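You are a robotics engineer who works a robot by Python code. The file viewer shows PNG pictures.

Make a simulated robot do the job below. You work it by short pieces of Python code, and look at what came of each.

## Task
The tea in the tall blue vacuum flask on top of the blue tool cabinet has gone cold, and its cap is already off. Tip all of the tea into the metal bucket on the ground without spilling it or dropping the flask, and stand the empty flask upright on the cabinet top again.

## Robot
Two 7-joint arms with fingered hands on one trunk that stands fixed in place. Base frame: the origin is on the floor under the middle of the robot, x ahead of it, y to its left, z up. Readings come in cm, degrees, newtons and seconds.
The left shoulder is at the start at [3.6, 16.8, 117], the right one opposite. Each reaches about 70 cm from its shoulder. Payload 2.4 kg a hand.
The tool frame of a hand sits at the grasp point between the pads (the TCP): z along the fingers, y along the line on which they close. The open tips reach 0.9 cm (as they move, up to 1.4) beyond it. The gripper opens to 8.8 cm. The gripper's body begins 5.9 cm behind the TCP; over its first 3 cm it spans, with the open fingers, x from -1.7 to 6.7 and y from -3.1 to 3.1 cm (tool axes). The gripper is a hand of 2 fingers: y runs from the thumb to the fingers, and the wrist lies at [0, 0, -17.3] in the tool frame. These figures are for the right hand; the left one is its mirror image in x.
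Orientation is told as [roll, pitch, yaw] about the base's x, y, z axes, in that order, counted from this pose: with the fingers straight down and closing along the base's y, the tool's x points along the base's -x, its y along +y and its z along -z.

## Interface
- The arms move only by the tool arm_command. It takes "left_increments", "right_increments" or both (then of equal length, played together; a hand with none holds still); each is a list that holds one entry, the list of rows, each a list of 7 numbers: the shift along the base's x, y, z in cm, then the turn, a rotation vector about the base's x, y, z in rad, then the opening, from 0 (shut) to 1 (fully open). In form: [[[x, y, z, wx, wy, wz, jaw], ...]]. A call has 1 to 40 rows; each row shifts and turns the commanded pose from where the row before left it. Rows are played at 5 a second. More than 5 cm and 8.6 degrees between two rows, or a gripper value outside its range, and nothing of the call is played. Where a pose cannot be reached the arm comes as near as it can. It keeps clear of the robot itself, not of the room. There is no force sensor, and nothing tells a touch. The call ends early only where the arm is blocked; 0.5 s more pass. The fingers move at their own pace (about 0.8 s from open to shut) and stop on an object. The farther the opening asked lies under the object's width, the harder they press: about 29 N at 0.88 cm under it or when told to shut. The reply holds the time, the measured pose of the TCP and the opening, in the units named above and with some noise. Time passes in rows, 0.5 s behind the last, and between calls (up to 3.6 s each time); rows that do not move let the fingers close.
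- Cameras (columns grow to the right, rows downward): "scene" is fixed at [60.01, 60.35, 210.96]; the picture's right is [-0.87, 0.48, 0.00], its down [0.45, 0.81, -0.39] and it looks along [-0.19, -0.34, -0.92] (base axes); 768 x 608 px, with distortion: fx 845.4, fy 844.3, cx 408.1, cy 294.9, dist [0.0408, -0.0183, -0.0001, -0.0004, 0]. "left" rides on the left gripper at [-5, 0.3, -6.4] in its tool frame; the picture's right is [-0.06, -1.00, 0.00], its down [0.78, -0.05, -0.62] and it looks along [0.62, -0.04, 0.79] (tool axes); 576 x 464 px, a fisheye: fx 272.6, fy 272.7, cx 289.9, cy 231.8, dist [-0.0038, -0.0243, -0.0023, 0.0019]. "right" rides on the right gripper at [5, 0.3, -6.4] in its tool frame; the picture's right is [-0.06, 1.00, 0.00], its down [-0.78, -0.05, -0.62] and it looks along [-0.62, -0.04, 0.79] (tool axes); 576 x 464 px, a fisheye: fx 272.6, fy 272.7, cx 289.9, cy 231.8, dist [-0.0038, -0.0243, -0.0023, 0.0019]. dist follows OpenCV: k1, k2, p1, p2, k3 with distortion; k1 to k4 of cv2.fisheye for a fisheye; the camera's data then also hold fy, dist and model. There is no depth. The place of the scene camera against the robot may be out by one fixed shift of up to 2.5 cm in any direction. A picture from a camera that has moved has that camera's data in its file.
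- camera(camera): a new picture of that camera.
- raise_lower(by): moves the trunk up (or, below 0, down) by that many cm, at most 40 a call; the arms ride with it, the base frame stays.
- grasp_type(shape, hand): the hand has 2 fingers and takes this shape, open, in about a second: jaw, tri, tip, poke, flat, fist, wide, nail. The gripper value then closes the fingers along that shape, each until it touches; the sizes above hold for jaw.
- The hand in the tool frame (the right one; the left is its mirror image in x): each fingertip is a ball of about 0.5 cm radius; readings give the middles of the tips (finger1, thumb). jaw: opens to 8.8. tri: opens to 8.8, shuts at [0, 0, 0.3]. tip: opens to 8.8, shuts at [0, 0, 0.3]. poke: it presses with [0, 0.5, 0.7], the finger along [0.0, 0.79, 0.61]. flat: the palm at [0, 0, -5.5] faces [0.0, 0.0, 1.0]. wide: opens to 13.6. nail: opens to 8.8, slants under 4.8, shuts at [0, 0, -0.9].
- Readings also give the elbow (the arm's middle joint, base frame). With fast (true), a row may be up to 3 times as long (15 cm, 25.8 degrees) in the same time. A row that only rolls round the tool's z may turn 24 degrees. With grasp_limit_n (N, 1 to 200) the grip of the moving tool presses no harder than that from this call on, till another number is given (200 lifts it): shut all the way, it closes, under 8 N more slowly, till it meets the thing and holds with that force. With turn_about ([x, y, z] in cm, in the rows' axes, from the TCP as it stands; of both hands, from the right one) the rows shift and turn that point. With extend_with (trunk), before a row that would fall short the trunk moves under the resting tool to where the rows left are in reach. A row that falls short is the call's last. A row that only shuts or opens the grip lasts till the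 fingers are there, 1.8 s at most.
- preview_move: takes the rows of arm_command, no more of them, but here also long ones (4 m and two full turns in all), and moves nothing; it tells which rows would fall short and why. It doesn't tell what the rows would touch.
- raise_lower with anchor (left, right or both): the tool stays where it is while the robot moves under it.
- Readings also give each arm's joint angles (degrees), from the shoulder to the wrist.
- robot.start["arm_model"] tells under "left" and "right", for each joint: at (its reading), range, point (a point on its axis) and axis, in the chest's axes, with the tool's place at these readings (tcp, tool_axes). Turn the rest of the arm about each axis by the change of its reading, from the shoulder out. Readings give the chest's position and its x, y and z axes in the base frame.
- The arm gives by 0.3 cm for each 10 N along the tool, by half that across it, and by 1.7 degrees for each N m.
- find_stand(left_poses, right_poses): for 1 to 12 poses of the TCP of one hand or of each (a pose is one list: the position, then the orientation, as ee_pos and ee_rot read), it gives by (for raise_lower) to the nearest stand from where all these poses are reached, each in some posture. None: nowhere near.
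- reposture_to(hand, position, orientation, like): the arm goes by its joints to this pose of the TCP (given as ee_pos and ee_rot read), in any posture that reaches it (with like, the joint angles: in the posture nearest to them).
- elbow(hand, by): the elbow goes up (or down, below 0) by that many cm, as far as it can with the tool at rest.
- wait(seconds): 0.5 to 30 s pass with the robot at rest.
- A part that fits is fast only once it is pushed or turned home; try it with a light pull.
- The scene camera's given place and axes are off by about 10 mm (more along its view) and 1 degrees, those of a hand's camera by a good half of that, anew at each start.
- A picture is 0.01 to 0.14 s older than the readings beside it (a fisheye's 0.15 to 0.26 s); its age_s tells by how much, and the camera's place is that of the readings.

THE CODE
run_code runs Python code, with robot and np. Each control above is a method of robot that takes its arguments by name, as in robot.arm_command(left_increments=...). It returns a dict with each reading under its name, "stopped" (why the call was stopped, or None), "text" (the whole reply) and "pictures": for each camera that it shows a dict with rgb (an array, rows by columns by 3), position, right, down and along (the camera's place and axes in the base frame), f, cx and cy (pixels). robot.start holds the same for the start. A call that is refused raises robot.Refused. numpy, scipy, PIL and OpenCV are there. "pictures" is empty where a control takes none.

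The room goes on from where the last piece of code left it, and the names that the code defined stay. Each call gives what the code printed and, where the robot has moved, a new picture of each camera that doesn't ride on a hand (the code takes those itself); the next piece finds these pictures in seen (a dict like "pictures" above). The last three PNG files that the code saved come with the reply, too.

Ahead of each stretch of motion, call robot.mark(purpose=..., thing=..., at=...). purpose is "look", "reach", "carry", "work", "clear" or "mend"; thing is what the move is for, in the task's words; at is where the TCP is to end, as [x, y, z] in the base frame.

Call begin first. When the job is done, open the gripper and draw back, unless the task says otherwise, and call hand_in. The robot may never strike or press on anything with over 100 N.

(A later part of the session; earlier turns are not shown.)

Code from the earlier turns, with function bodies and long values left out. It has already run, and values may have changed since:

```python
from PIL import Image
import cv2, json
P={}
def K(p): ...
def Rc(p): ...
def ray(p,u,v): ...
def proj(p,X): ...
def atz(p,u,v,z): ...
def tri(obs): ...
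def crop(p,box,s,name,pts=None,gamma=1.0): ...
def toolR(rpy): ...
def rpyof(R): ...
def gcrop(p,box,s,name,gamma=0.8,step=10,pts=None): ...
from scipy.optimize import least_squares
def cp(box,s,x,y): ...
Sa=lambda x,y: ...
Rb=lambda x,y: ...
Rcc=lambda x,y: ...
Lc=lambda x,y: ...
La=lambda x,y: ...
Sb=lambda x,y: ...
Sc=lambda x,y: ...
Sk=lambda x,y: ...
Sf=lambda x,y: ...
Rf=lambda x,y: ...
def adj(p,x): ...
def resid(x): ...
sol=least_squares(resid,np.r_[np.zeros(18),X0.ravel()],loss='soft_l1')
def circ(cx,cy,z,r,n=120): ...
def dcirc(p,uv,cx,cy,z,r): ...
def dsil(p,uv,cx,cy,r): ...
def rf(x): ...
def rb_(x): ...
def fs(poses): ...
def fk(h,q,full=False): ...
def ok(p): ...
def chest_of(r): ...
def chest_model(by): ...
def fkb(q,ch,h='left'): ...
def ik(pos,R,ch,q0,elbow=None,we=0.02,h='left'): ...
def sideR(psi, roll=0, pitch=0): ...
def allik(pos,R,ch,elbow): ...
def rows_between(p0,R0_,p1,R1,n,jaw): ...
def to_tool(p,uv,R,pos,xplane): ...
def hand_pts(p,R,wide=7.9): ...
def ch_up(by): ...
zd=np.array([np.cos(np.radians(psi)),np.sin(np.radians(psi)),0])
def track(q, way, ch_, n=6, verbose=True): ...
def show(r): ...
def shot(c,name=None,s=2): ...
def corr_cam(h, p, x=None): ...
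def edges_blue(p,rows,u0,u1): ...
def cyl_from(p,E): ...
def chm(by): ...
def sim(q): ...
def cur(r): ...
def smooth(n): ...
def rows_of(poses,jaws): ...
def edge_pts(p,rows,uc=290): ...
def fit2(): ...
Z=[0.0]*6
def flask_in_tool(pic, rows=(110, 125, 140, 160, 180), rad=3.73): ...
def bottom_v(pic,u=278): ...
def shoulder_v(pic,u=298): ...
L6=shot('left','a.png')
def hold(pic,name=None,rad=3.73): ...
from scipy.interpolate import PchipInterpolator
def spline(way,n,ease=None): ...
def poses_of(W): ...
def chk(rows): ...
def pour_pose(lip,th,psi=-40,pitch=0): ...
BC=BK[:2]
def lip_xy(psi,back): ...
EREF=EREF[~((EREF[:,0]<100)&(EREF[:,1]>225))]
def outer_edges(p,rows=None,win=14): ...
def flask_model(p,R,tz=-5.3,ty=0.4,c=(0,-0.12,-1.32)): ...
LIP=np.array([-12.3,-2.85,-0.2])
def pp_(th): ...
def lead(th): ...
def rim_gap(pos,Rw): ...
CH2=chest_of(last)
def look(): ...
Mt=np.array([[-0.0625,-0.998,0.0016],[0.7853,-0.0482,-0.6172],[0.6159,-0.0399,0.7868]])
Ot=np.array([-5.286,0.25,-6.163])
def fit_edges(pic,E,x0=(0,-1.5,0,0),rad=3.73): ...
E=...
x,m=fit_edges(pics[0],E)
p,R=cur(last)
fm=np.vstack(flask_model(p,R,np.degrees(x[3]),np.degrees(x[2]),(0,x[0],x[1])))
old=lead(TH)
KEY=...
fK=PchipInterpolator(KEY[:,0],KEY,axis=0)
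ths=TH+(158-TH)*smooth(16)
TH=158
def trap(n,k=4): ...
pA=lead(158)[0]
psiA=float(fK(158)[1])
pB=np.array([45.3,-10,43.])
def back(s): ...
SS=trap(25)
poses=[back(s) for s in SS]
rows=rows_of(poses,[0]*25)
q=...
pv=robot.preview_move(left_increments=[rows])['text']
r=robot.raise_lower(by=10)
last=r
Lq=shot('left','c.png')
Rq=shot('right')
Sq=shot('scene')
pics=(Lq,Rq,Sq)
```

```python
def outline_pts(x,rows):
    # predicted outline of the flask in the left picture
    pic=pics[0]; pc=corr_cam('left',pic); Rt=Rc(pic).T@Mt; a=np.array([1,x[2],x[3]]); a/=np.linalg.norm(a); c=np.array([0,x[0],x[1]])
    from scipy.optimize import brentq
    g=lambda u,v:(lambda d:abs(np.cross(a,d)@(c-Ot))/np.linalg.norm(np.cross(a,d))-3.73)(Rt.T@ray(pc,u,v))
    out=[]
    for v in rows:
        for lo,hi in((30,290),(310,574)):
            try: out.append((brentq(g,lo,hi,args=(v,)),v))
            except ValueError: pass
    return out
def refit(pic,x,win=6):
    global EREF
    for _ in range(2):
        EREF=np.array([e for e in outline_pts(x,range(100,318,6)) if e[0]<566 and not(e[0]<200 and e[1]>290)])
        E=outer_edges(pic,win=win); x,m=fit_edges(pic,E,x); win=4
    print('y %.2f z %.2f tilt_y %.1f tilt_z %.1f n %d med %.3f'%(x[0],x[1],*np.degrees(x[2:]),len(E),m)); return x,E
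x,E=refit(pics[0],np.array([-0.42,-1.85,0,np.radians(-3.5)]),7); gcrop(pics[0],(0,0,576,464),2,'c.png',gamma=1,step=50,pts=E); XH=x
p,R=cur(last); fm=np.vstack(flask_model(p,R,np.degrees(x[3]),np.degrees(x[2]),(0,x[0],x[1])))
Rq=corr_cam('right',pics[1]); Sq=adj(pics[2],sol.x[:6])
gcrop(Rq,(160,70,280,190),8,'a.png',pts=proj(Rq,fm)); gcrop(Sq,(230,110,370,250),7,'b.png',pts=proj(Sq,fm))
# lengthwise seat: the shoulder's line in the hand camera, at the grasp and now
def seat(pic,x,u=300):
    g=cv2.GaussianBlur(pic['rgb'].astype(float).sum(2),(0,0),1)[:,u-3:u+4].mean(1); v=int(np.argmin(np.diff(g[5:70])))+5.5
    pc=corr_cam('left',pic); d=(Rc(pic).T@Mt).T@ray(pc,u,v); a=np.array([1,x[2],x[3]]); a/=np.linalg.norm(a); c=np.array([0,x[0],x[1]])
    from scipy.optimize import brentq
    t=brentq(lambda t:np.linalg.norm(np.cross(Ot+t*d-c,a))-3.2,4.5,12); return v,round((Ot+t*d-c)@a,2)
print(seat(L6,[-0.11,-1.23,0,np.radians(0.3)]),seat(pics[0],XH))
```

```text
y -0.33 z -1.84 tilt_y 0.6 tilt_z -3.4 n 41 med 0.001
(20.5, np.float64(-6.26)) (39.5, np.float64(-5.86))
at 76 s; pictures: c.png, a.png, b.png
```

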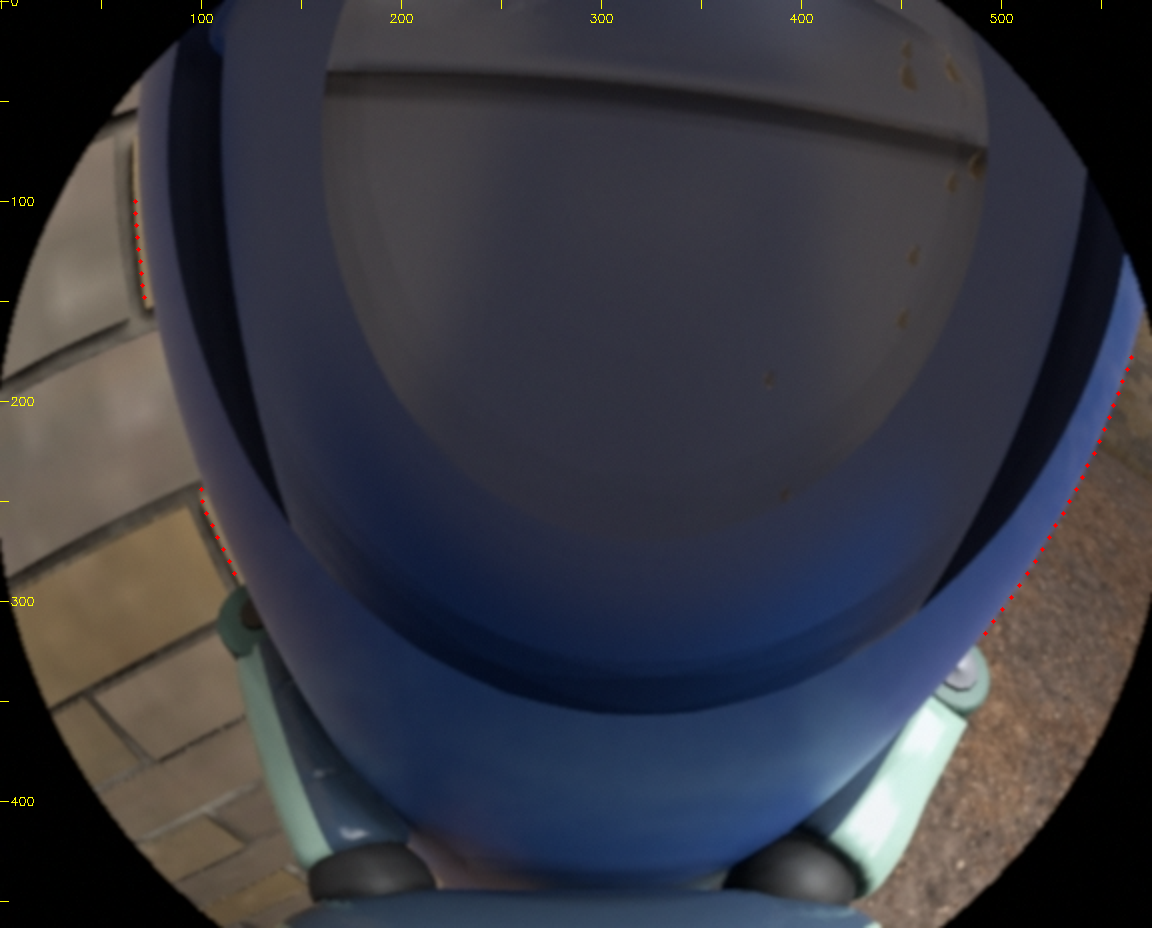

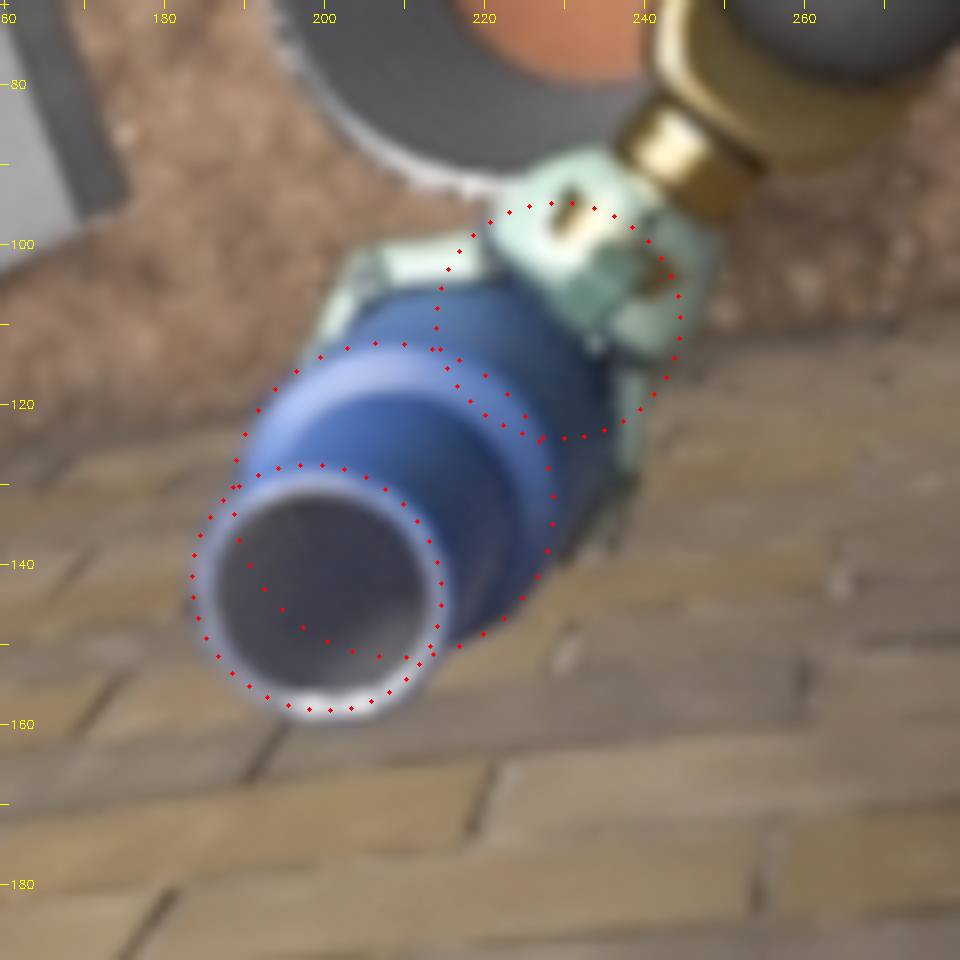

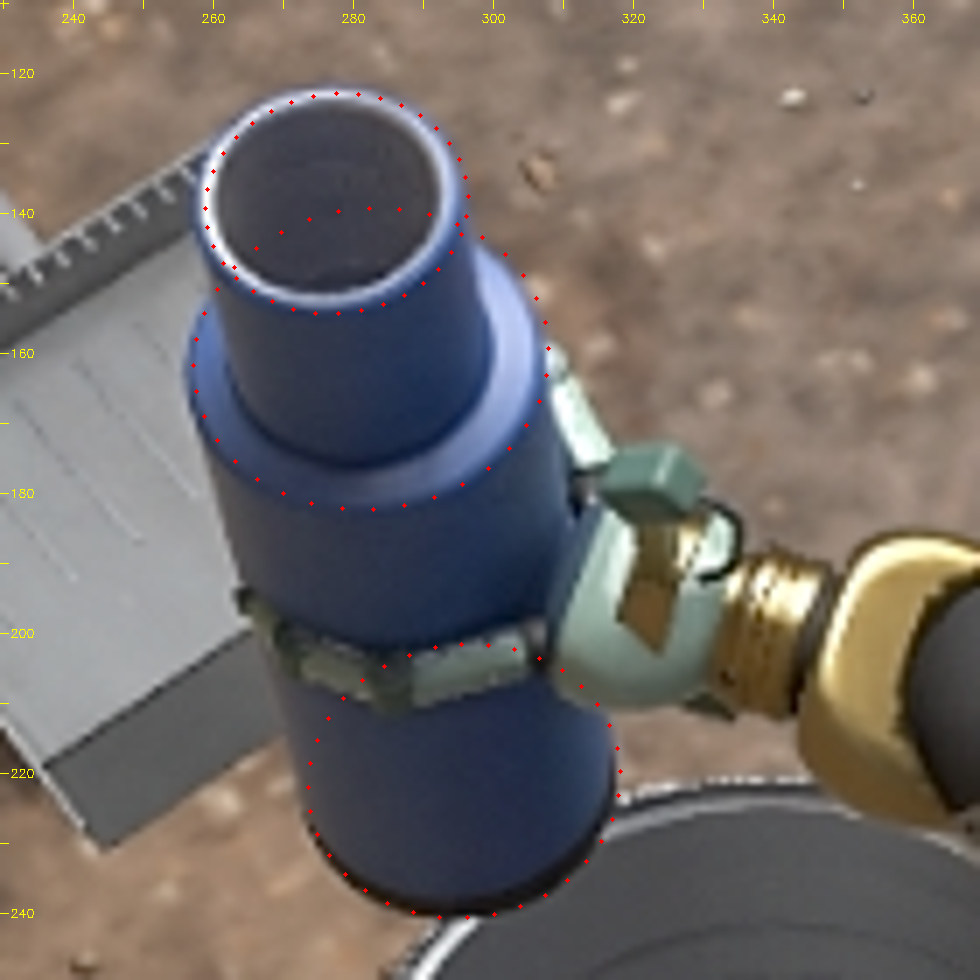

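```python
Rp=sideR(50,0,-3.5); off=Rp@np.array([0,-0.36,-1.83])
PLACE=np.r_[np.array([49.3,45.9])-off[:2],109.0]; print(PLACE.round(2))
way=[[45.3,-10,93,-45,0,-4.0],[46.5,7,105.5,-5,0,-3.8],[47.7,21,112.6,25,0,-3.6],[49.2,35,113.4,43,0,-3.5],[PLACE[0]-0.05,PLACE[1]-1.2,112.6,50,0,-3.5],[*PLACE[:2],110.6,50,0,-3.5]]
W=spline(way,27); poses=poses_of(W); rows=rows_of(poses,[0]*27); chk(rows)
q=np.array(last['left_joint angles']); CH1=chest_of(last)
def arm_gap(J):
    seg=[J[3]+(J[5]-J[3])*s for s in np.linspace(0,1,8)]
    cab=min(np.hypot(max(32.5-x[1],0),max(x[2]-97.3,0)) for x in seg); hd=min(np.hypot(max(28.8-x[1],0),max(x[2]-93,0)) for x in seg)
    br=min(np.linalg.norm([max(x[0]-26,0),max(39.3-x[1],0),max(x[2]-103.5,0)]) for x in seg); return min(cab,hd)-4.1,br-4.1
for i,(pos,Rw) in enumerate(poses+[(PLACE,Rp),(PLACE-6*zd+[0,0,1],Rp),(PLACE-13*zd+[0,0,4],Rp)]):
    q,e,J=ik(pos,Rw,CH1,q)
    if i%3==0 or i>26: print(pos.round(1),q.round(0),round(e,2),J[3].round(0),'gaps %.1f %.1f'%arm_gap(J))
print(robot.preview_move(left_increments=[rows])['text'])
```

```text
[ 50.2   47.53 109.  ]
rows 27 max step 3.6 cm 7.0 deg
[ 45.3 -10.   93. ] [ 29.   6. -61.  56.  31.  26.  88.] 0.0 [ 17.  17. 103.] gaps 11.6 18.0
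[45.4 -8.6 94.2] [ 25.   8. -55.  64.  32.  21.  83.] 0.0 [ 15.  18. 103.] gaps 10.3 17.0
[45.7 -4.5 97.6] [ 13.   6. -36.  81.  31.   8.  71.] 0.0 [ 10.  18. 101.] gaps 9.2 17.2
[ 46.1   2.  102.3] [  1.  -6. -15.  98.  22.  -6.  63.] 0.0 [  5.  13. 100.] gaps 13.1 22.1
[ 46.8  10.4 107.7] [  0. -23.   2. 110.   8. -15.  60.] 0.0 [  5.   6. 102.] gaps 19.5 26.0
[ 47.6  19.8 112.4] [ 10. -23.   9. 114. -36. -23.  99.] 0.0 [  9.   6. 102.] gaps 19.5 23.9
[ 48.7  30.4 113.3] [ 23. -21.  25. 106. -46. -22. 104.] 0.0 [ 15.   8. 104.] gaps 15.6 19.3
[ 49.7  40.3 113.3] [ 33. -11.  37.  94. -49. -20. 109.] 0.0 [ 19.  13. 105.] gaps 11.4 14.1
[ 50.1  46.4 112.6] [ 38.  -3.  43.  83. -50. -15. 112.] 0.0 [ 21.  17. 106.] gaps 9.3 10.7
[ 50.2  47.5 110.6] [ 39.  -3.  47.  78. -52. -10. 113.] 0.0 [ 21.  17. 107.] gaps 7.7 9.6
[ 50.2  47.5 109. ] [ 41.  -5.  52.  75. -55.  -5. 113.] 0.0 [ 21.  17. 107.] gaps 6.4 9.4
[ 46.3  42.9 110. ] [ 29. -11.  42.  95. -48. -15. 110.] 0.0 [ 17.  13. 104.] gaps 7.9 10.3
[ 41.8  37.6 113. ] [ 19. -19.  34. 115. -44. -24. 104.] 0.0 [ 13.   9. 103.] gaps 12.7 13.7
every row is in reach
left fingertips at the last pose, as now bent (base frame): [[48.2, 49.5, 110.7], [53.0, 45.0, 110.7]]
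at 76 s; pictures: scene
```

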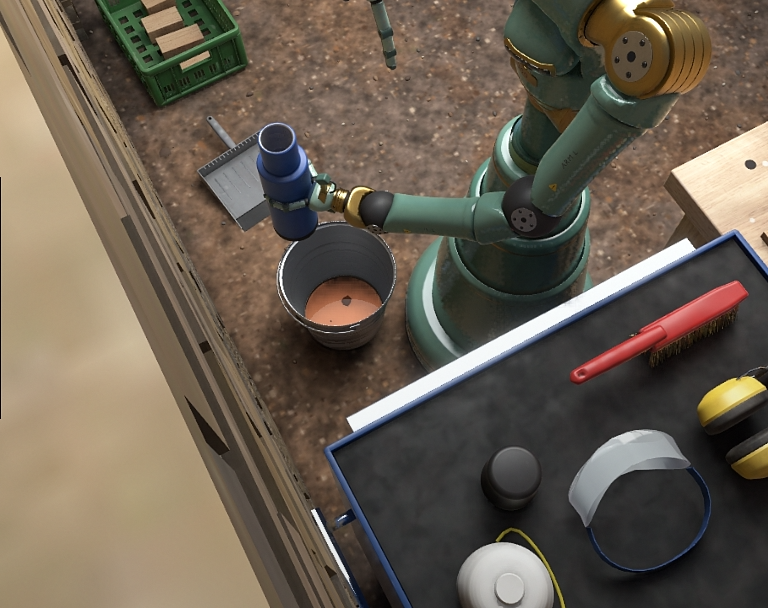

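```python
for way0 in ([[45.3,-10,93,-45,0,-4.0],[46.8,1,96,-8,0,-3.8],[47.7,14,107,24,0,-3.6],[48.4,24,113,38,0,-3.5]],
             [[45.3,-10,93,-45,0,-4.0],[46.8,3,99,0,0,-3.8],[47.7,20,112.3,35,0,-3.6]]):
    way=way0+[[49.2,35,113.4,46,0,-3.5],[PLACE[0]-0.05,PLACE[1]-1.2,112.6,50,0,-3.5],[*PLACE[:2],110.6,50,0,-3.5]]
    W=spline(way,28); poses=poses_of(W); rows=rows_of(poses,[0]*28); chk(rows)
    q=np.array(last['left_joint angles'])
    for i,(pos,Rw) in enumerate(poses+[(PLACE,Rp),(PLACE-13*zd+[0,0,4],Rp)]):
        q,e,J=ik(pos,Rw,CH1,q)
        if i%3==0 or i>27: print(pos.round(1),q.round(0),round(e,2),J[3].round(0),'gaps %.1f %.1f'%arm_gap(J))
    print(robot.preview_move(left_increments=[rows])['text'])
```

```text
rows 28 max step 4.1 cm 6.6 deg
[ 45.3 -10.   93. ] [ 29.   6. -61.  56.  31.  26.  88.] 0.0 [ 17.  17. 103.] gaps 11.6 18.0
[45.5 -8.7 93.1] [ 25.   6. -55.  59.  32.  24.  82.] 0.0 [ 15.  17. 103.] gaps 11.0 18.0
[46.1 -5.  93.8] [ 14.   2. -37.  68.  33.  19.  67.] 0.0 [ 11.  16. 101.] gaps 11.1 19.4
[46.8  0.8 95.9] [  4. -10. -16.  78.  31.  14.  51.] 0.0 [  7.  11. 101.] gaps 15.0 24.0
[ 47.3   7.9 101.5] [  1. -23.  -2.  92.  58.  12.   8.] 0.0 [  5.   6. 102.] gaps 20.4 29.2
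[ 47.9  16.5 108.9] [  8. -23.   2. 104.  99.  25. -38.] 0.0 [  8.   6. 102.] gaps 20.4 27.6
[ 48.6  26.8 113.2] [ 18. -16.  11. 106. 113.  33. -50.] 0.0 [ 13.  10. 103.] gaps 17.2 22.1
[ 49.4  37.4 113.4] [ 25.  -4.  21.  97. 121.  33. -50.] 0.0 [ 16.  16. 103.] gaps 11.9 14.9
[ 50.1  45.2 112.8] [ 30.   6.  27.  85. 123.  28. -46.] 0.0 [ 18.  20. 105.] gaps 8.4 9.7
[ 50.2  47.4 110.9] [ 31.   7.  30.  79. 118.  22. -40.] 0.0 [ 18.  21. 105.] gaps 7.0 8.0
[ 50.2  47.5 110.6] [ 31.   7.  31.  78. 117.  22. -40.] 0.0 [ 18.  21. 105.] gaps 6.8 7.9
[ 50.2  47.5 109. ] [ 31.   6.  32.  75. 109.  19. -32.] 0.0 [ 18.  21. 105.] gaps 5.9 7.8
[ 41.8  37.6 113. ] [ 11.  -4.  20. 115. 126.  39. -53.] 0.0 [ 10.  16. 101.] gaps 10.9 13.6
every row is in reach
left fingertips at the last pose, as now bent (base frame): [[48.1, 49.6, 110.7], [52.9, 45.0, 110.7]]
rows 28 max step 4.0 cm 6.6 deg
[ 45.3 -10.   93. ] [ 29.   6. -61.  56.  31.  26.  88.] 0.0 [ 17.  17. 103.] gaps 11.6 18.0
[45.5 -8.8 93.3] [ 25.   6. -54.  60.  32.  23.  82.] 0.0 [ 15.  17. 103.] gaps 10.9 18.0
[45.9 -5.4 94.6] [ 13.   0. -35.  70.  32.  16.  65.] 0.0 [ 10.  15. 101.] gaps 11.5 19.9
[46.6  0.2 97.4] [  2. -14. -14.  82.  28.  11.  49.] 0.0 [  6.  10. 101.] gaps 16.7 25.6
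[ 47.1   7.5 102.8] [  1. -23.  -4.  95.  71.  14.  -5.] 0.0 [  5.   6. 102.] gaps 20.5 29.3
[ 47.5  16.1 110.8] [  8. -23.  -1. 107. 102.  29. -42.] 0.0 [  8.   6. 103.] gaps 20.6 28.4
[ 48.3  26.7 113. ] [ 18. -16.  10. 106. 111.  34. -48.] 0.0 [ 13.  10. 102.] gaps 17.0 22.2
[ 49.4  37.4 113.4] [ 25.  -3.  20.  97. 121.  33. -49.] 0.0 [ 16.  16. 103.] gaps 11.8 14.8
[ 50.1  45.2 112.8] [ 30.   6.  26.  85. 123.  28. -46.] 0.0 [ 18.  21. 105.] gaps 8.3 9.6
[ 50.2  47.4 110.9] [ 31.   8.  29.  79. 118.  23. -39.] 0.0 [ 18.  22. 105.] gaps 6.9 7.9
[ 50.2  47.5 110.6] [ 31.   8.  30.  78. 117.  22. -39.] 0.0 [ 18.  22. 105.] gaps 6.8 7.8
[ 50.2  47.5 109. ] [ 31.   7.  31.  75. 110.  20. -31.] 0.0 [ 18.  21. 105.] gaps 5.8 7.6
[ 41.8  37.6 113. ] [ 11.  -3.  19. 115. 126.  39. -52.] 0.0 [ 10.  16. 101.] gaps 10.6 13.5
every row is in reach
left fingertips at the last pose, as now bent (base frame): [[48.2, 49.6, 110.7], [53.0, 45.0, 110.7]]
at 76 s; pictures: scene
```

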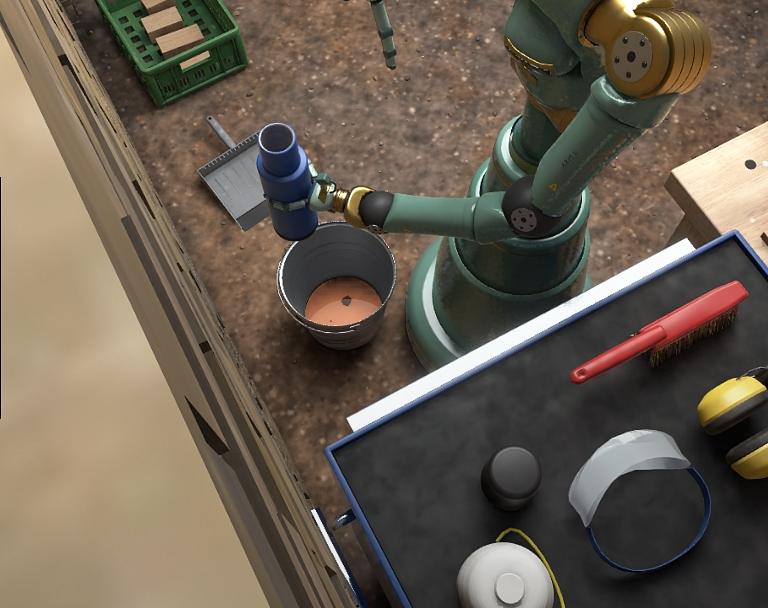

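```python
robot.mark(purpose='carry',thing='empty blue vacuum flask',at=[float(v) for v in PLACE.round(1)])
r=robot.arm_command(left_increments=[rows]); show(r); last=r; CMD=poses[-1]
Lq=shot('left'); Rq=shot('right'); Sq=shot('scene'); pics=(Lq,Rq,Sq)
XH,E=refit(Lq,XH,6); print(seat(Lq,XH)); x=XH
p,R=cur(last); rings=flask_model(p,R,np.degrees(x[3]),np.degrees(x[2]),(0,x[0],x[1])); fm=np.vstack(rings)
ax=rings[0].mean(0)-rings[2].mean(0); print('axis lean',np.degrees(ax[:2]/ax[2]).round(1),'foot',rings[2].mean(0).round(2))
Rq=corr_cam('right',pics[1]); Sq=adj(pics[2],sol.x[:6])
gcrop(Rq,(430,90,576,270),6,'a.png',pts=proj(Rq,fm)); gcrop(Sq,(360,390,540,560),6,'b.png',pts=proj(Sq,fm))
```

```text
{'stopped': None, 'time': 83.6, 'left_ee_pos': [50.23, 47.5, 110.65], 'left_ee_rot': [178.9, -86.7, -129.2], 'left_gripper_width': 4.95, 'left_fingertips': [[-0.05, 2.81, 0.16], [0.08, -3.78, -0.21]], 'left_joint angles': [26.0, 16.9, 16.8, 79.5, 120.4, 32.6, -27.9], 'left_elbow': [15.62, 25.51, 104.73], 'right_ee_pos': [35.39, 6.02, 138.49], 'right_elbow': [23.69, -13.18, 144.51], 'chest position': [1.13, 0.16, 127.08], 'trunk travel left (down, up)': [-50.0, 35.0]}
chest [0.9994, -0.0001, -0.0333]
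["left joints allow a turn about the tool's z of: [180.0, -280.0]"]
y -4.95 z -6.34 tilt_y -29.0 tilt_z -31.8 n 0 med nan
(34.5, np.float64(-9.49))
axis lean [-3.5 39.2] foot [ 50.52  32.65 100.31]
at 84 s; pictures: scene, a.png, b.png
```

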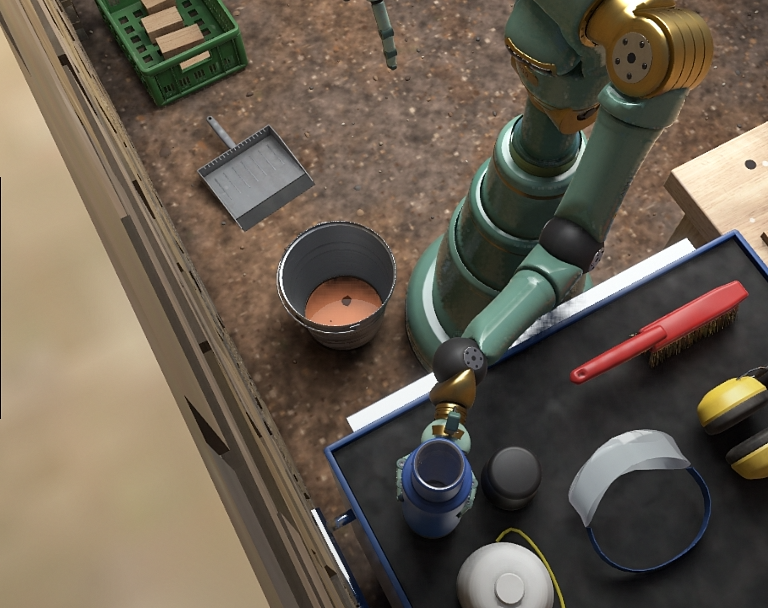

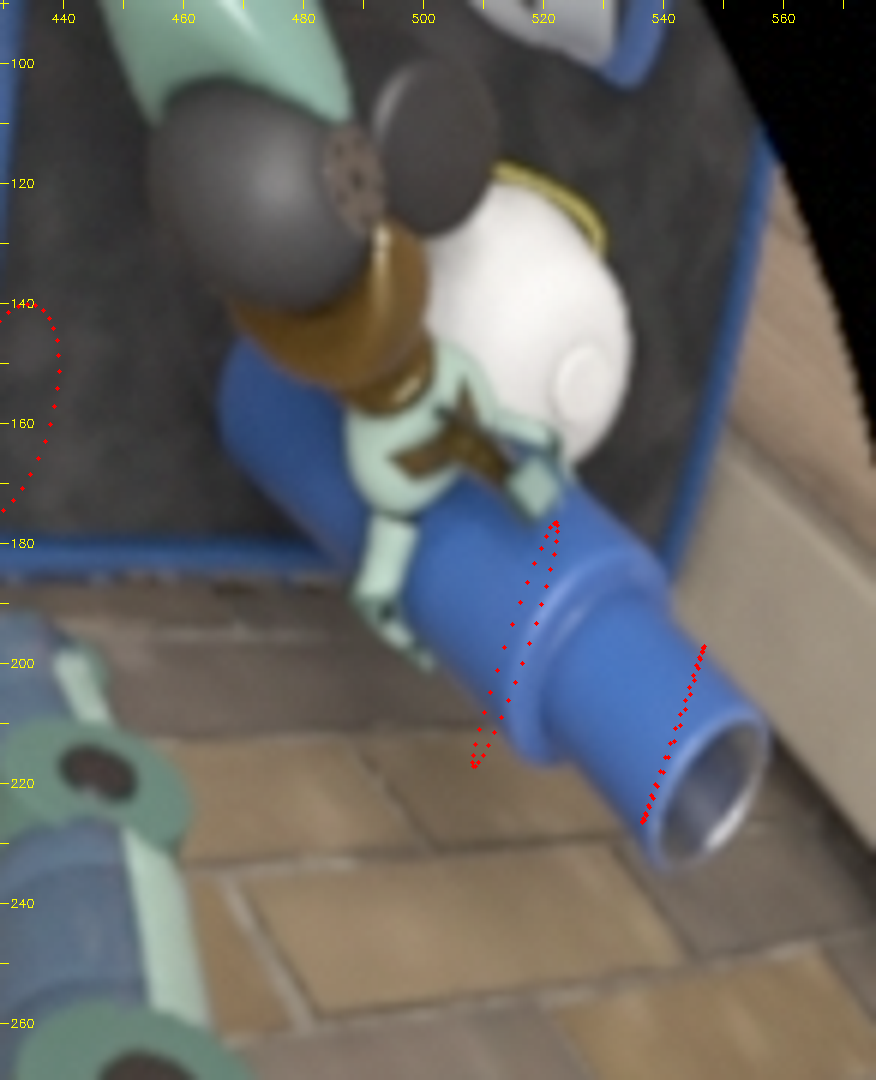

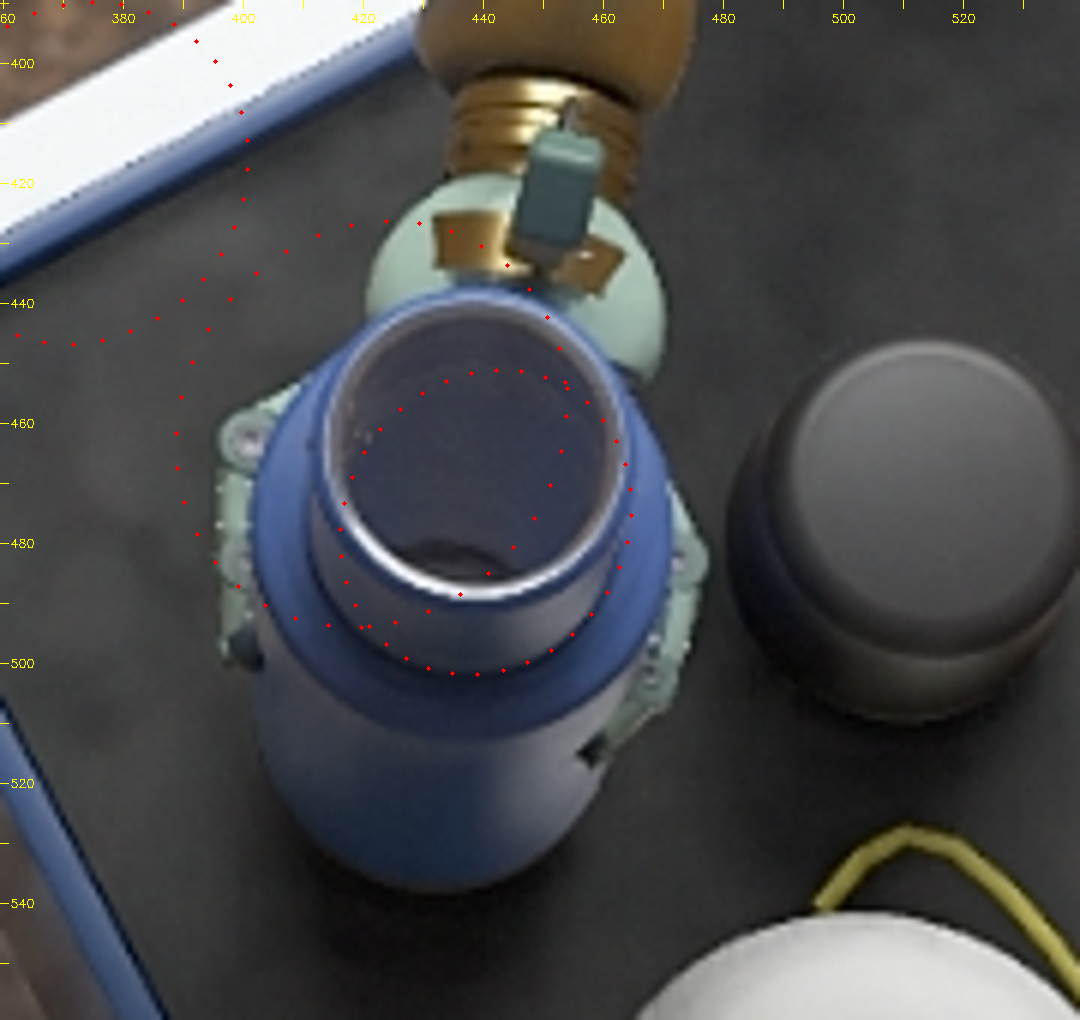

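```python
XH=np.array([-0.35,-1.84,np.radians(0.5),np.radians(-3.4)]); x=XH
gcrop(pics[0],(0,0,576,464),2,'c.png',gamma=0.7,step=50,pts=outline_pts(XH,range(100,318,12))); print(seat(pics[0],XH))
rings=flask_model(p,R,np.degrees(x[3]),np.degrees(x[2]),(0,x[0],x[1])); fm=np.vstack(rings)
ax=rings[0].mean(0)-rings[2].mean(0); print('axis lean',np.degrees(ax[:2]/ax[2]).round(1),'foot',rings[2].mean(0).round(2))
gcrop(Rq,(430,90,576,270),6,'a.png',pts=proj(Rq,fm)); gcrop(Sq,(360,390,540,560),6,'b.png',pts=proj(Sq,fm))
```

```text
(34.5, np.float64(-6.02))
axis lean [ 0.5 -0.3] foot [49.2  45.93 98.44]
at 84 s; pictures: c.png, a.png, b.png
```

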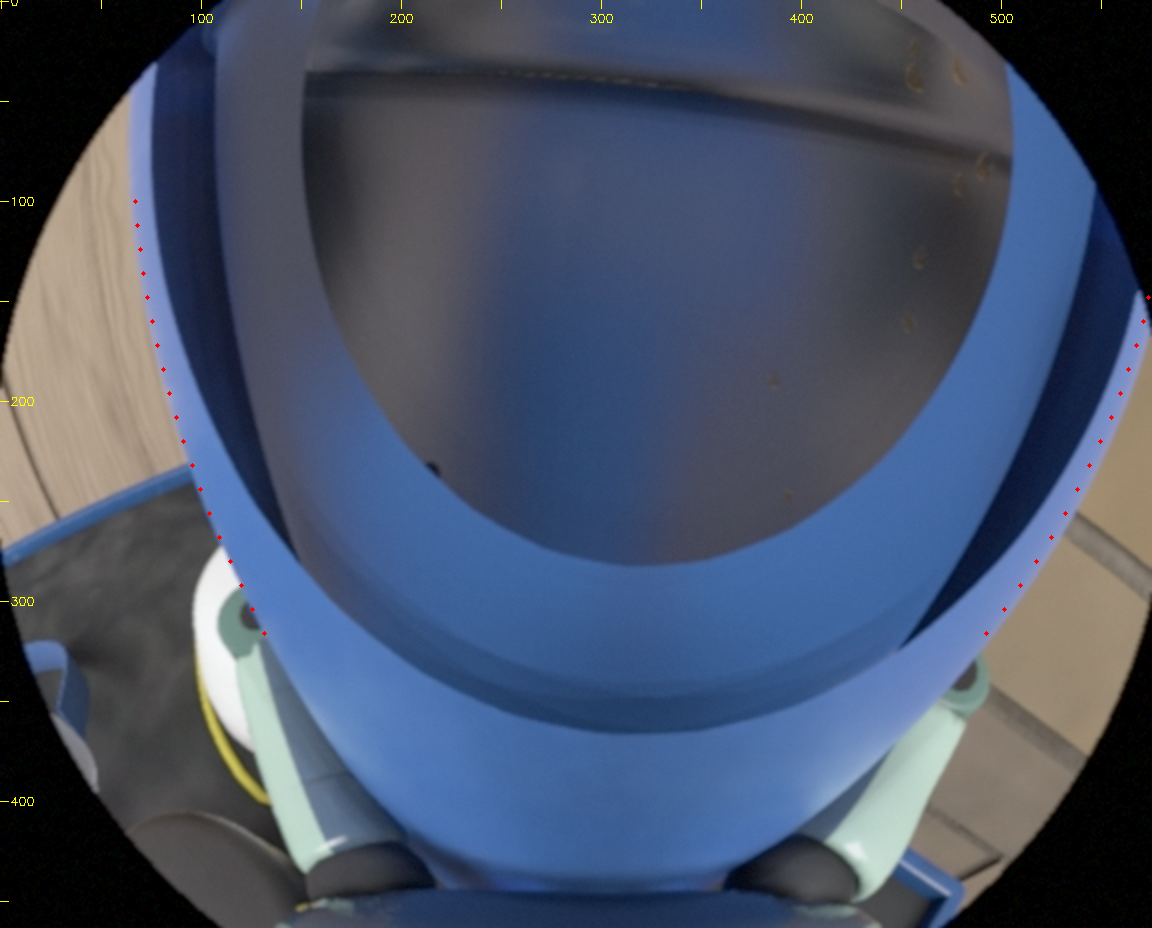

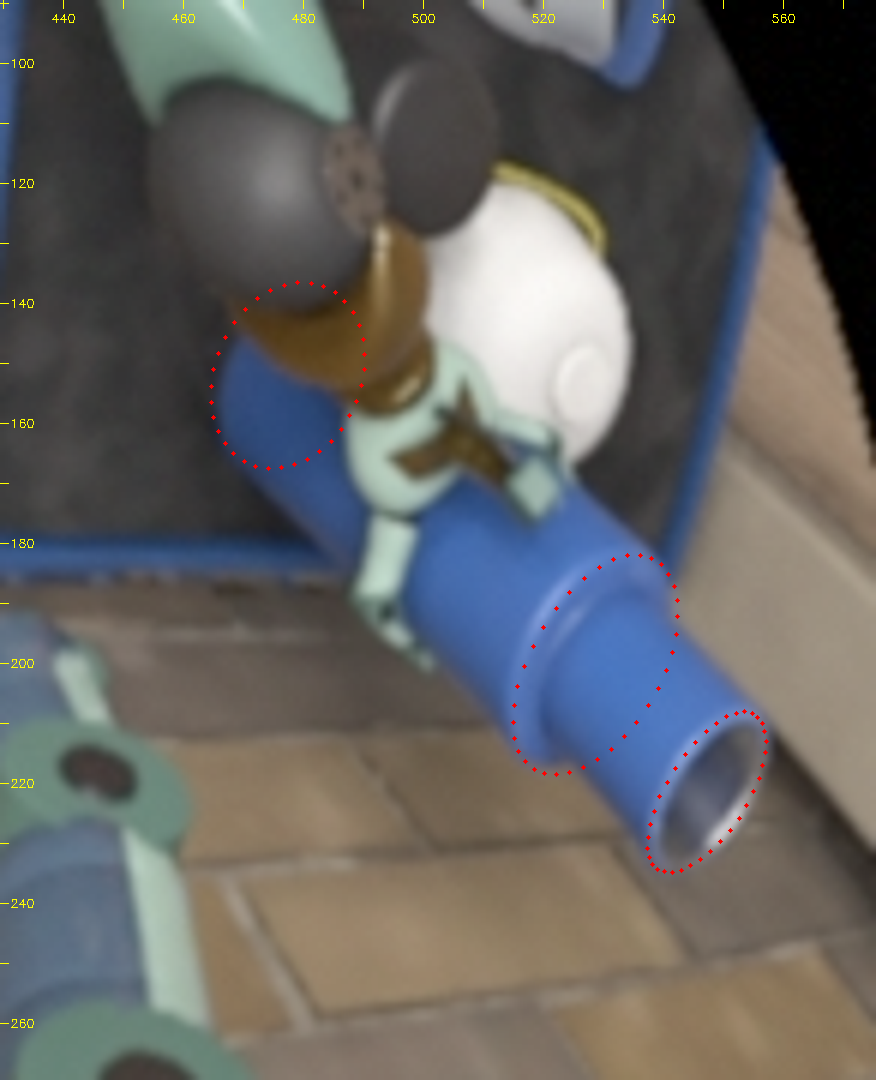

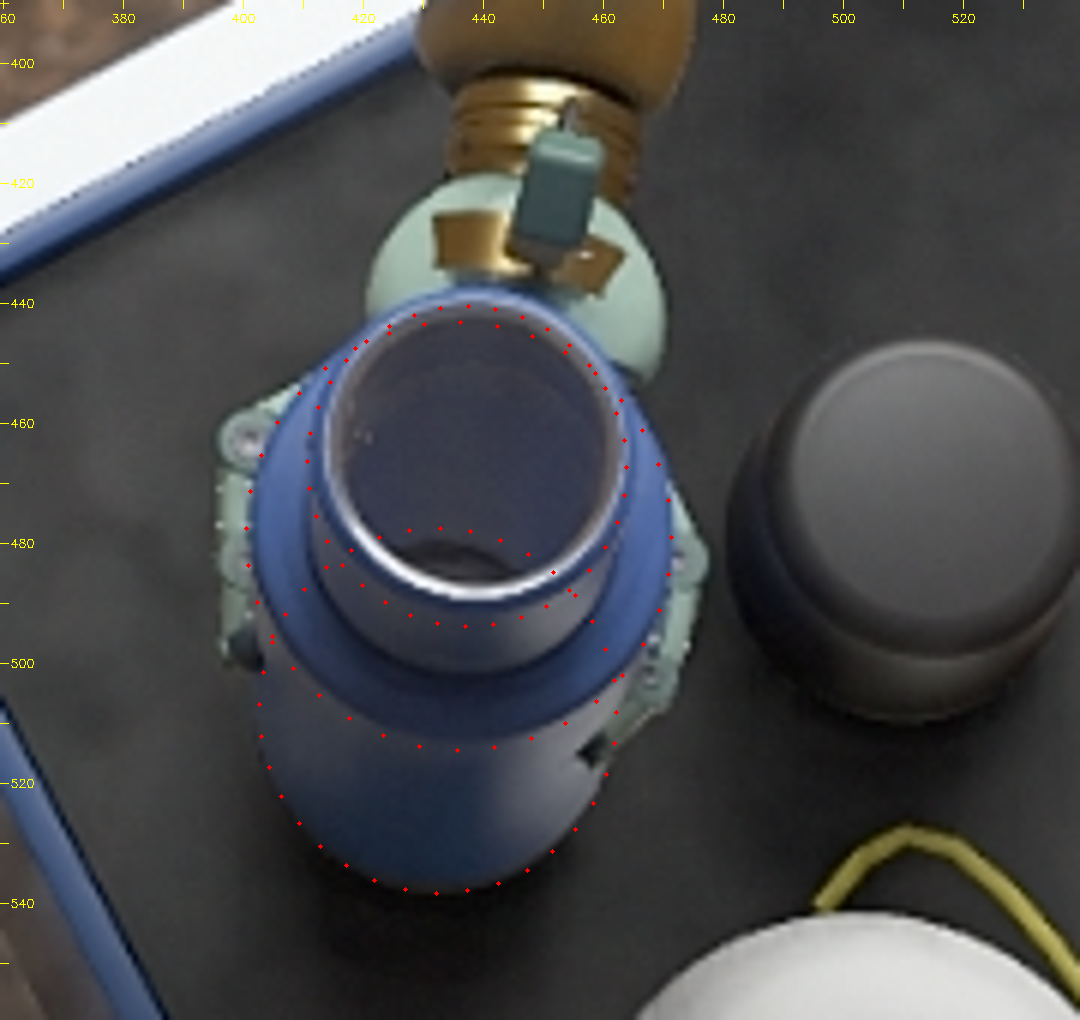

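```python
A=CMD[0]; B=np.r_[PLACE[:2]+0.1*zd[:2],108.95]
poses=[(A+(B-A)*s,sideR(50,0,-3.5+0.9*s)) for s in (0,0.35,0.65,0.87,1,1)]
r=robot.arm_command(left_increments=[rows_of(poses,[0]*5)]); show(r)
robot.mark(purpose='clear',thing='empty blue vacuum flask',at=[float(v) for v in (B-13*zd+[0,0,3]).round(1)])
r=robot.arm_command(left_increments=[[Z+[0.42],Z+[0.55],Z+[0.68],Z+[0.82],Z+[1.0]]]); show(r); last=r; CMD=poses[-1]
Lq=shot('left','c.png'); Rq=shot('right'); Sq=shot('scene')
gcrop(Rq,(430,90,576,270),6,'a.png'); gcrop(Sq,(360,390,540,560),6,'b.png')
```

```text
{'stopped': None, 'time': 84.7, 'left_ee_pos': [50.37, 47.63, 109.08], 'left_ee_rot': [-178.1, -87.5, -131.9], 'left_gripper_width': 4.95, 'left_fingertips': [[-0.05, 2.81, 0.16], [0.08, -3.78, -0.21]], 'left_joint angles': [26.0, 16.4, 17.2, 76.9, 117.5, 31.5, -24.6], 'left_elbow': [15.49, 24.77, 104.99], 'right_ee_pos': [35.4, 6.02, 138.49], 'right_elbow': [23.69, -13.18, 144.51], 'chest position': [1.14, 0.16, 127.08], 'trunk travel left (down, up)': [-50.0, 35.0]}
chest [0.9994, 0.0, -0.0334]
["left joints allow a turn about the tool's z of: [180.0, -280.0]"]
{'stopped': None, 'time': 87.3, 'left_ee_pos': [50.34, 47.68, 108.99], 'left_ee_rot': [-177.8, -87.7, -132.1], 'left_gripper_width': 13.58, 'left_fingertips': [[-0.01, 7.35, -1.28], [0.03, -7.24, -1.41]], 'left_joint angles': [26.0, 16.4, 17.3, 76.8, 117.6, 31.4, -24.7], 'left_elbow': [15.49, 24.77, 104.99], 'right_ee_pos': [35.38, 6.01, 138.49], 'right_elbow': [23.76, -13.32, 144.03], 'chest position': [1.09, 0.12, 127.08], 'trunk travel left (down, up)': [-50.0, 35.0]}
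chest [0.9995, 0.0, -0.033]
["left joints allow a turn about the tool's z of: [180.0, -280.0]"]
at 87 s; pictures: scene, c.png, a.png, b.png
```

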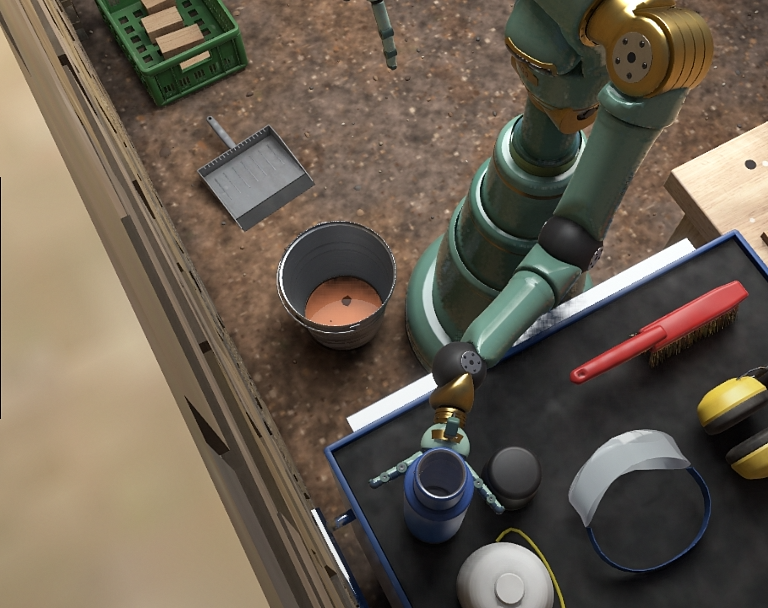

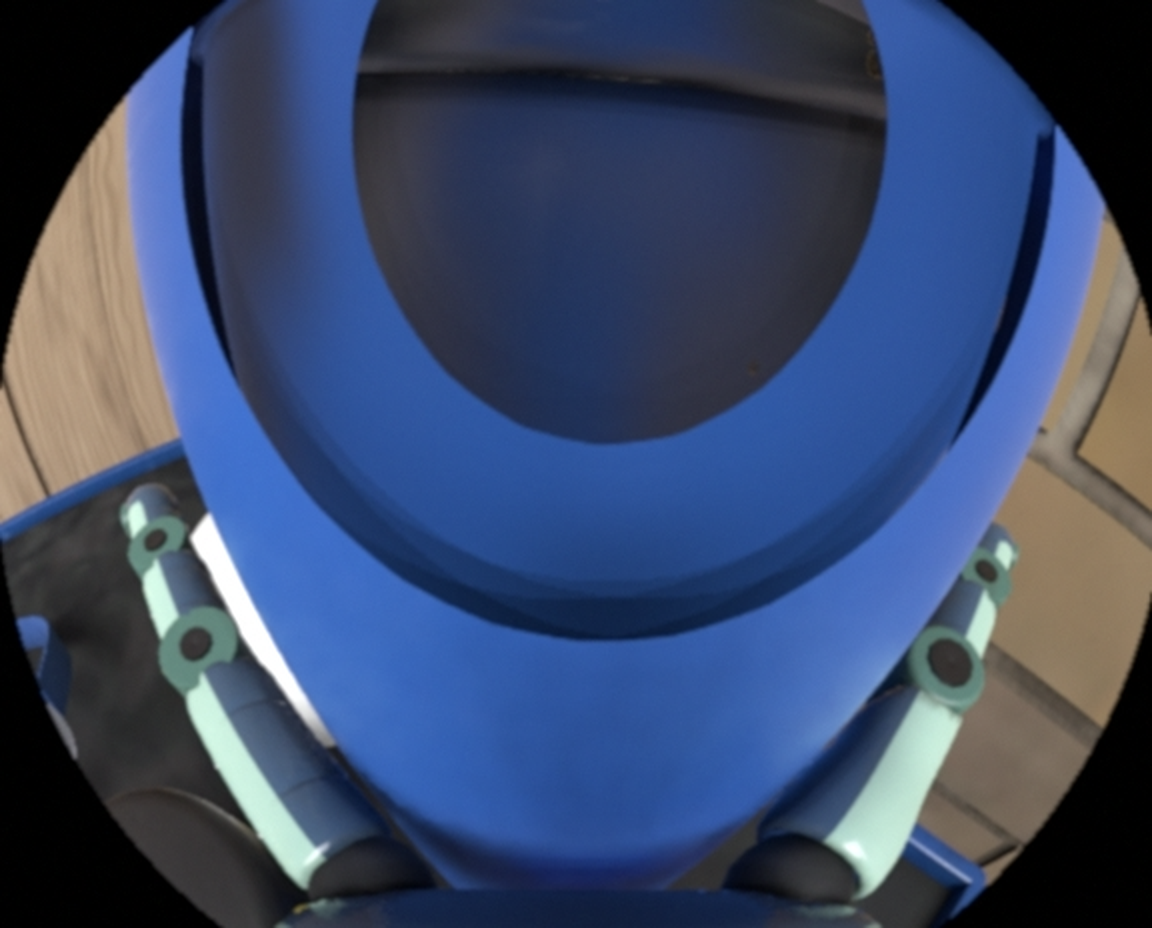

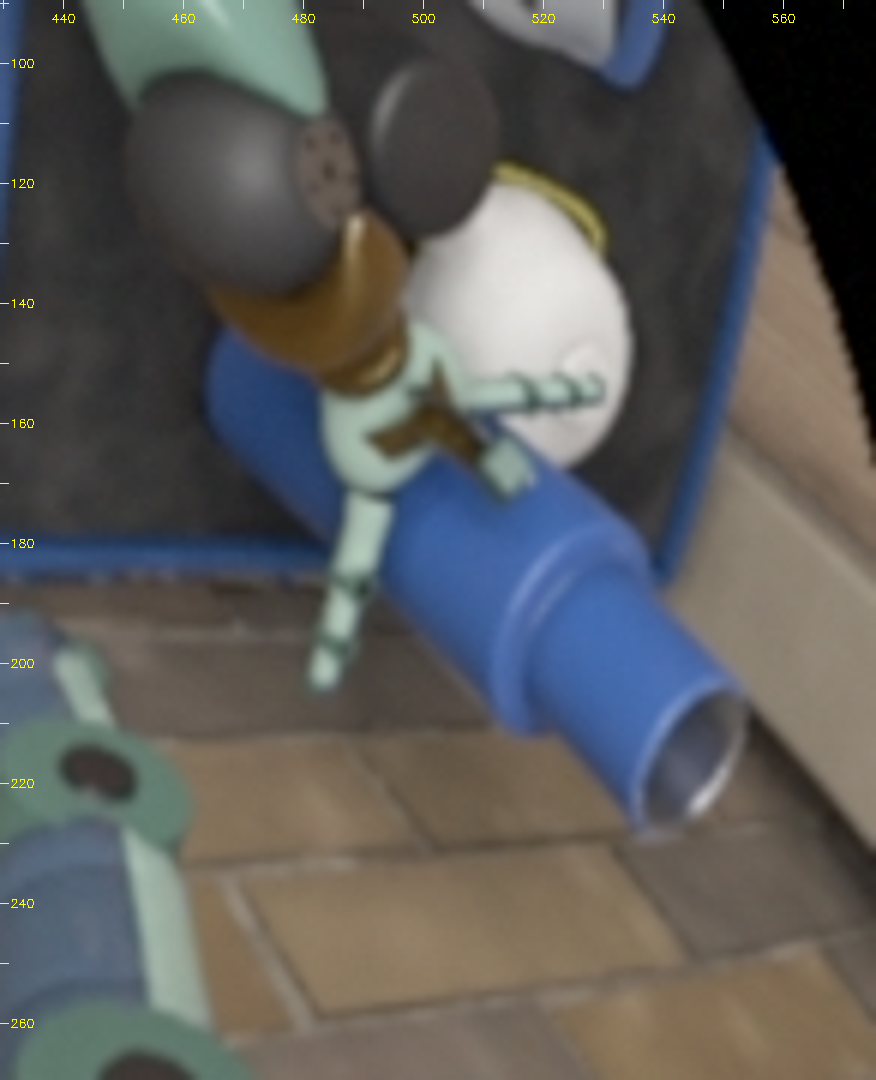

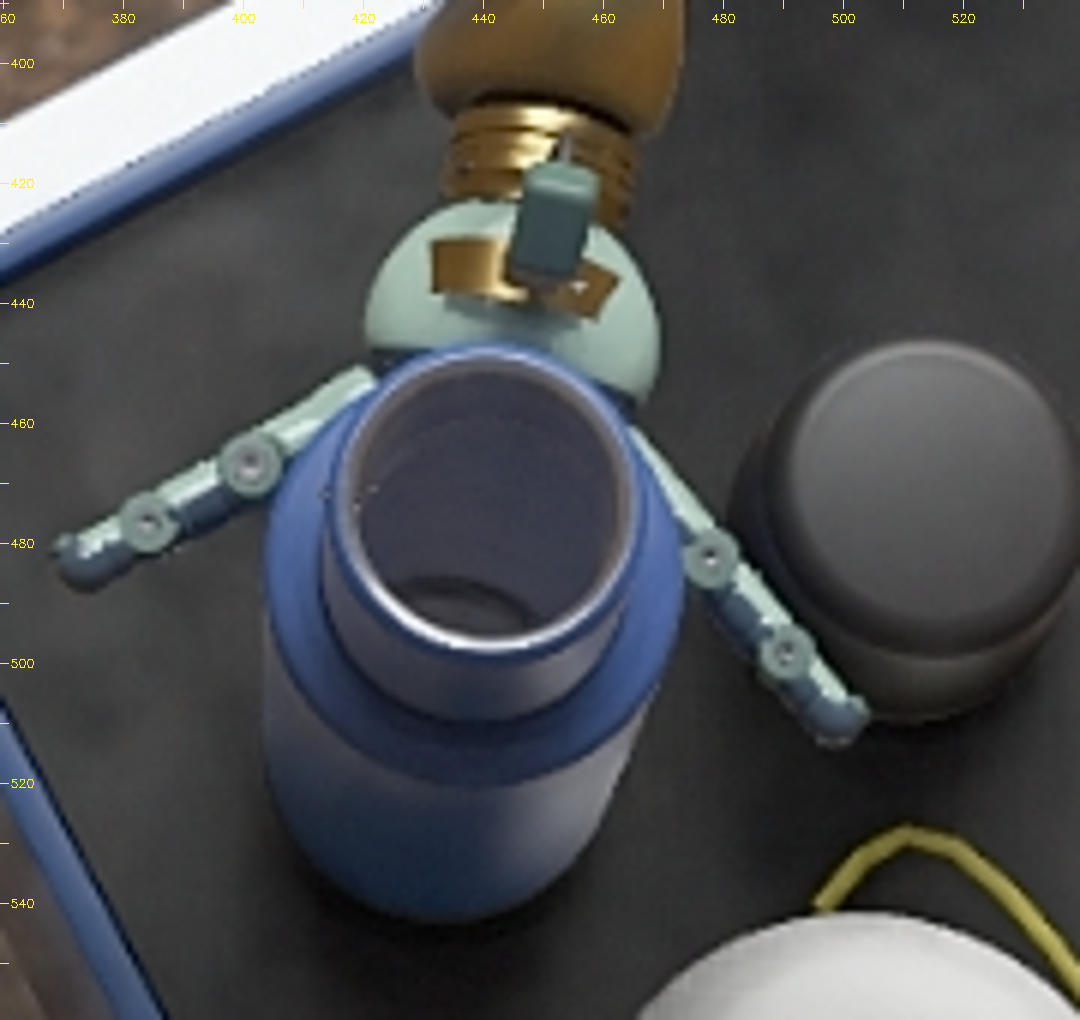

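```python
A=CMD[0]; END=A-15*zd+[0,0,3]
poses=[(A-15*zd*s+np.array([0,0,3.])*s**2,CMD[1]) for s in smooth(8)]
rows=rows_of(poses,[1]*8); chk(rows)
pv=robot.preview_move(left_increments=[rows])['text']; print(pv); assert 'every row is in reach' in pv
robot.mark(purpose='clear',thing='empty blue vacuum flask',at=[float(v) for v in END.round(1)])
r=robot.arm_command(left_increments=[rows]); show(r); last=r
Lq=shot('left','c.png'); Sq=shot('scene','a.png')
d=np.abs(cv2.GaussianBlur(Sq['rgb'].astype(float),(0,0),1)-cv2.GaussianBlur(P['scene']['rgb'].astype(float),(0,0),1))
Image.fromarray(np.clip(d*4,0,255).astype(np.uint8)).save('b.png')
```

```text
rows 8 max step 3.0 cm 0.0 deg
every row is in reach
left fingertips at the last pose, as now bent (base frame): [[34.2, 39.9, 112.0], [45.3, 30.4, 112.0]]
{'stopped': None, 'time': 89.8, 'left_ee_pos': [40.77, 36.21, 112.16], 'left_ee_rot': [-178.1, -87.7, -131.9], 'left_gripper_width': 13.58, 'left_fingertips': [[-0.01, 7.35, -1.28], [0.03, -7.24, -1.41]], 'left_joint angles': [5.1, 3.9, 10.9, 118.6, 123.2, 48.7, -42.5], 'left_elbow': [7.32, 19.17, 100.46], 'right_ee_pos': [35.37, 5.98, 138.48], 'right_elbow': [23.51, -13.16, 143.98], 'chest position': [1.11, 0.09, 127.24], 'trunk travel left (down, up)': [-50.0, 35.0]}
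chest [0.9995, 0.0, -0.0325]
["left joints allow a turn about the tool's z of: [180.0, -50.0]"]
at 90 s; pictures: scene, c.png, a.png, b.png
```

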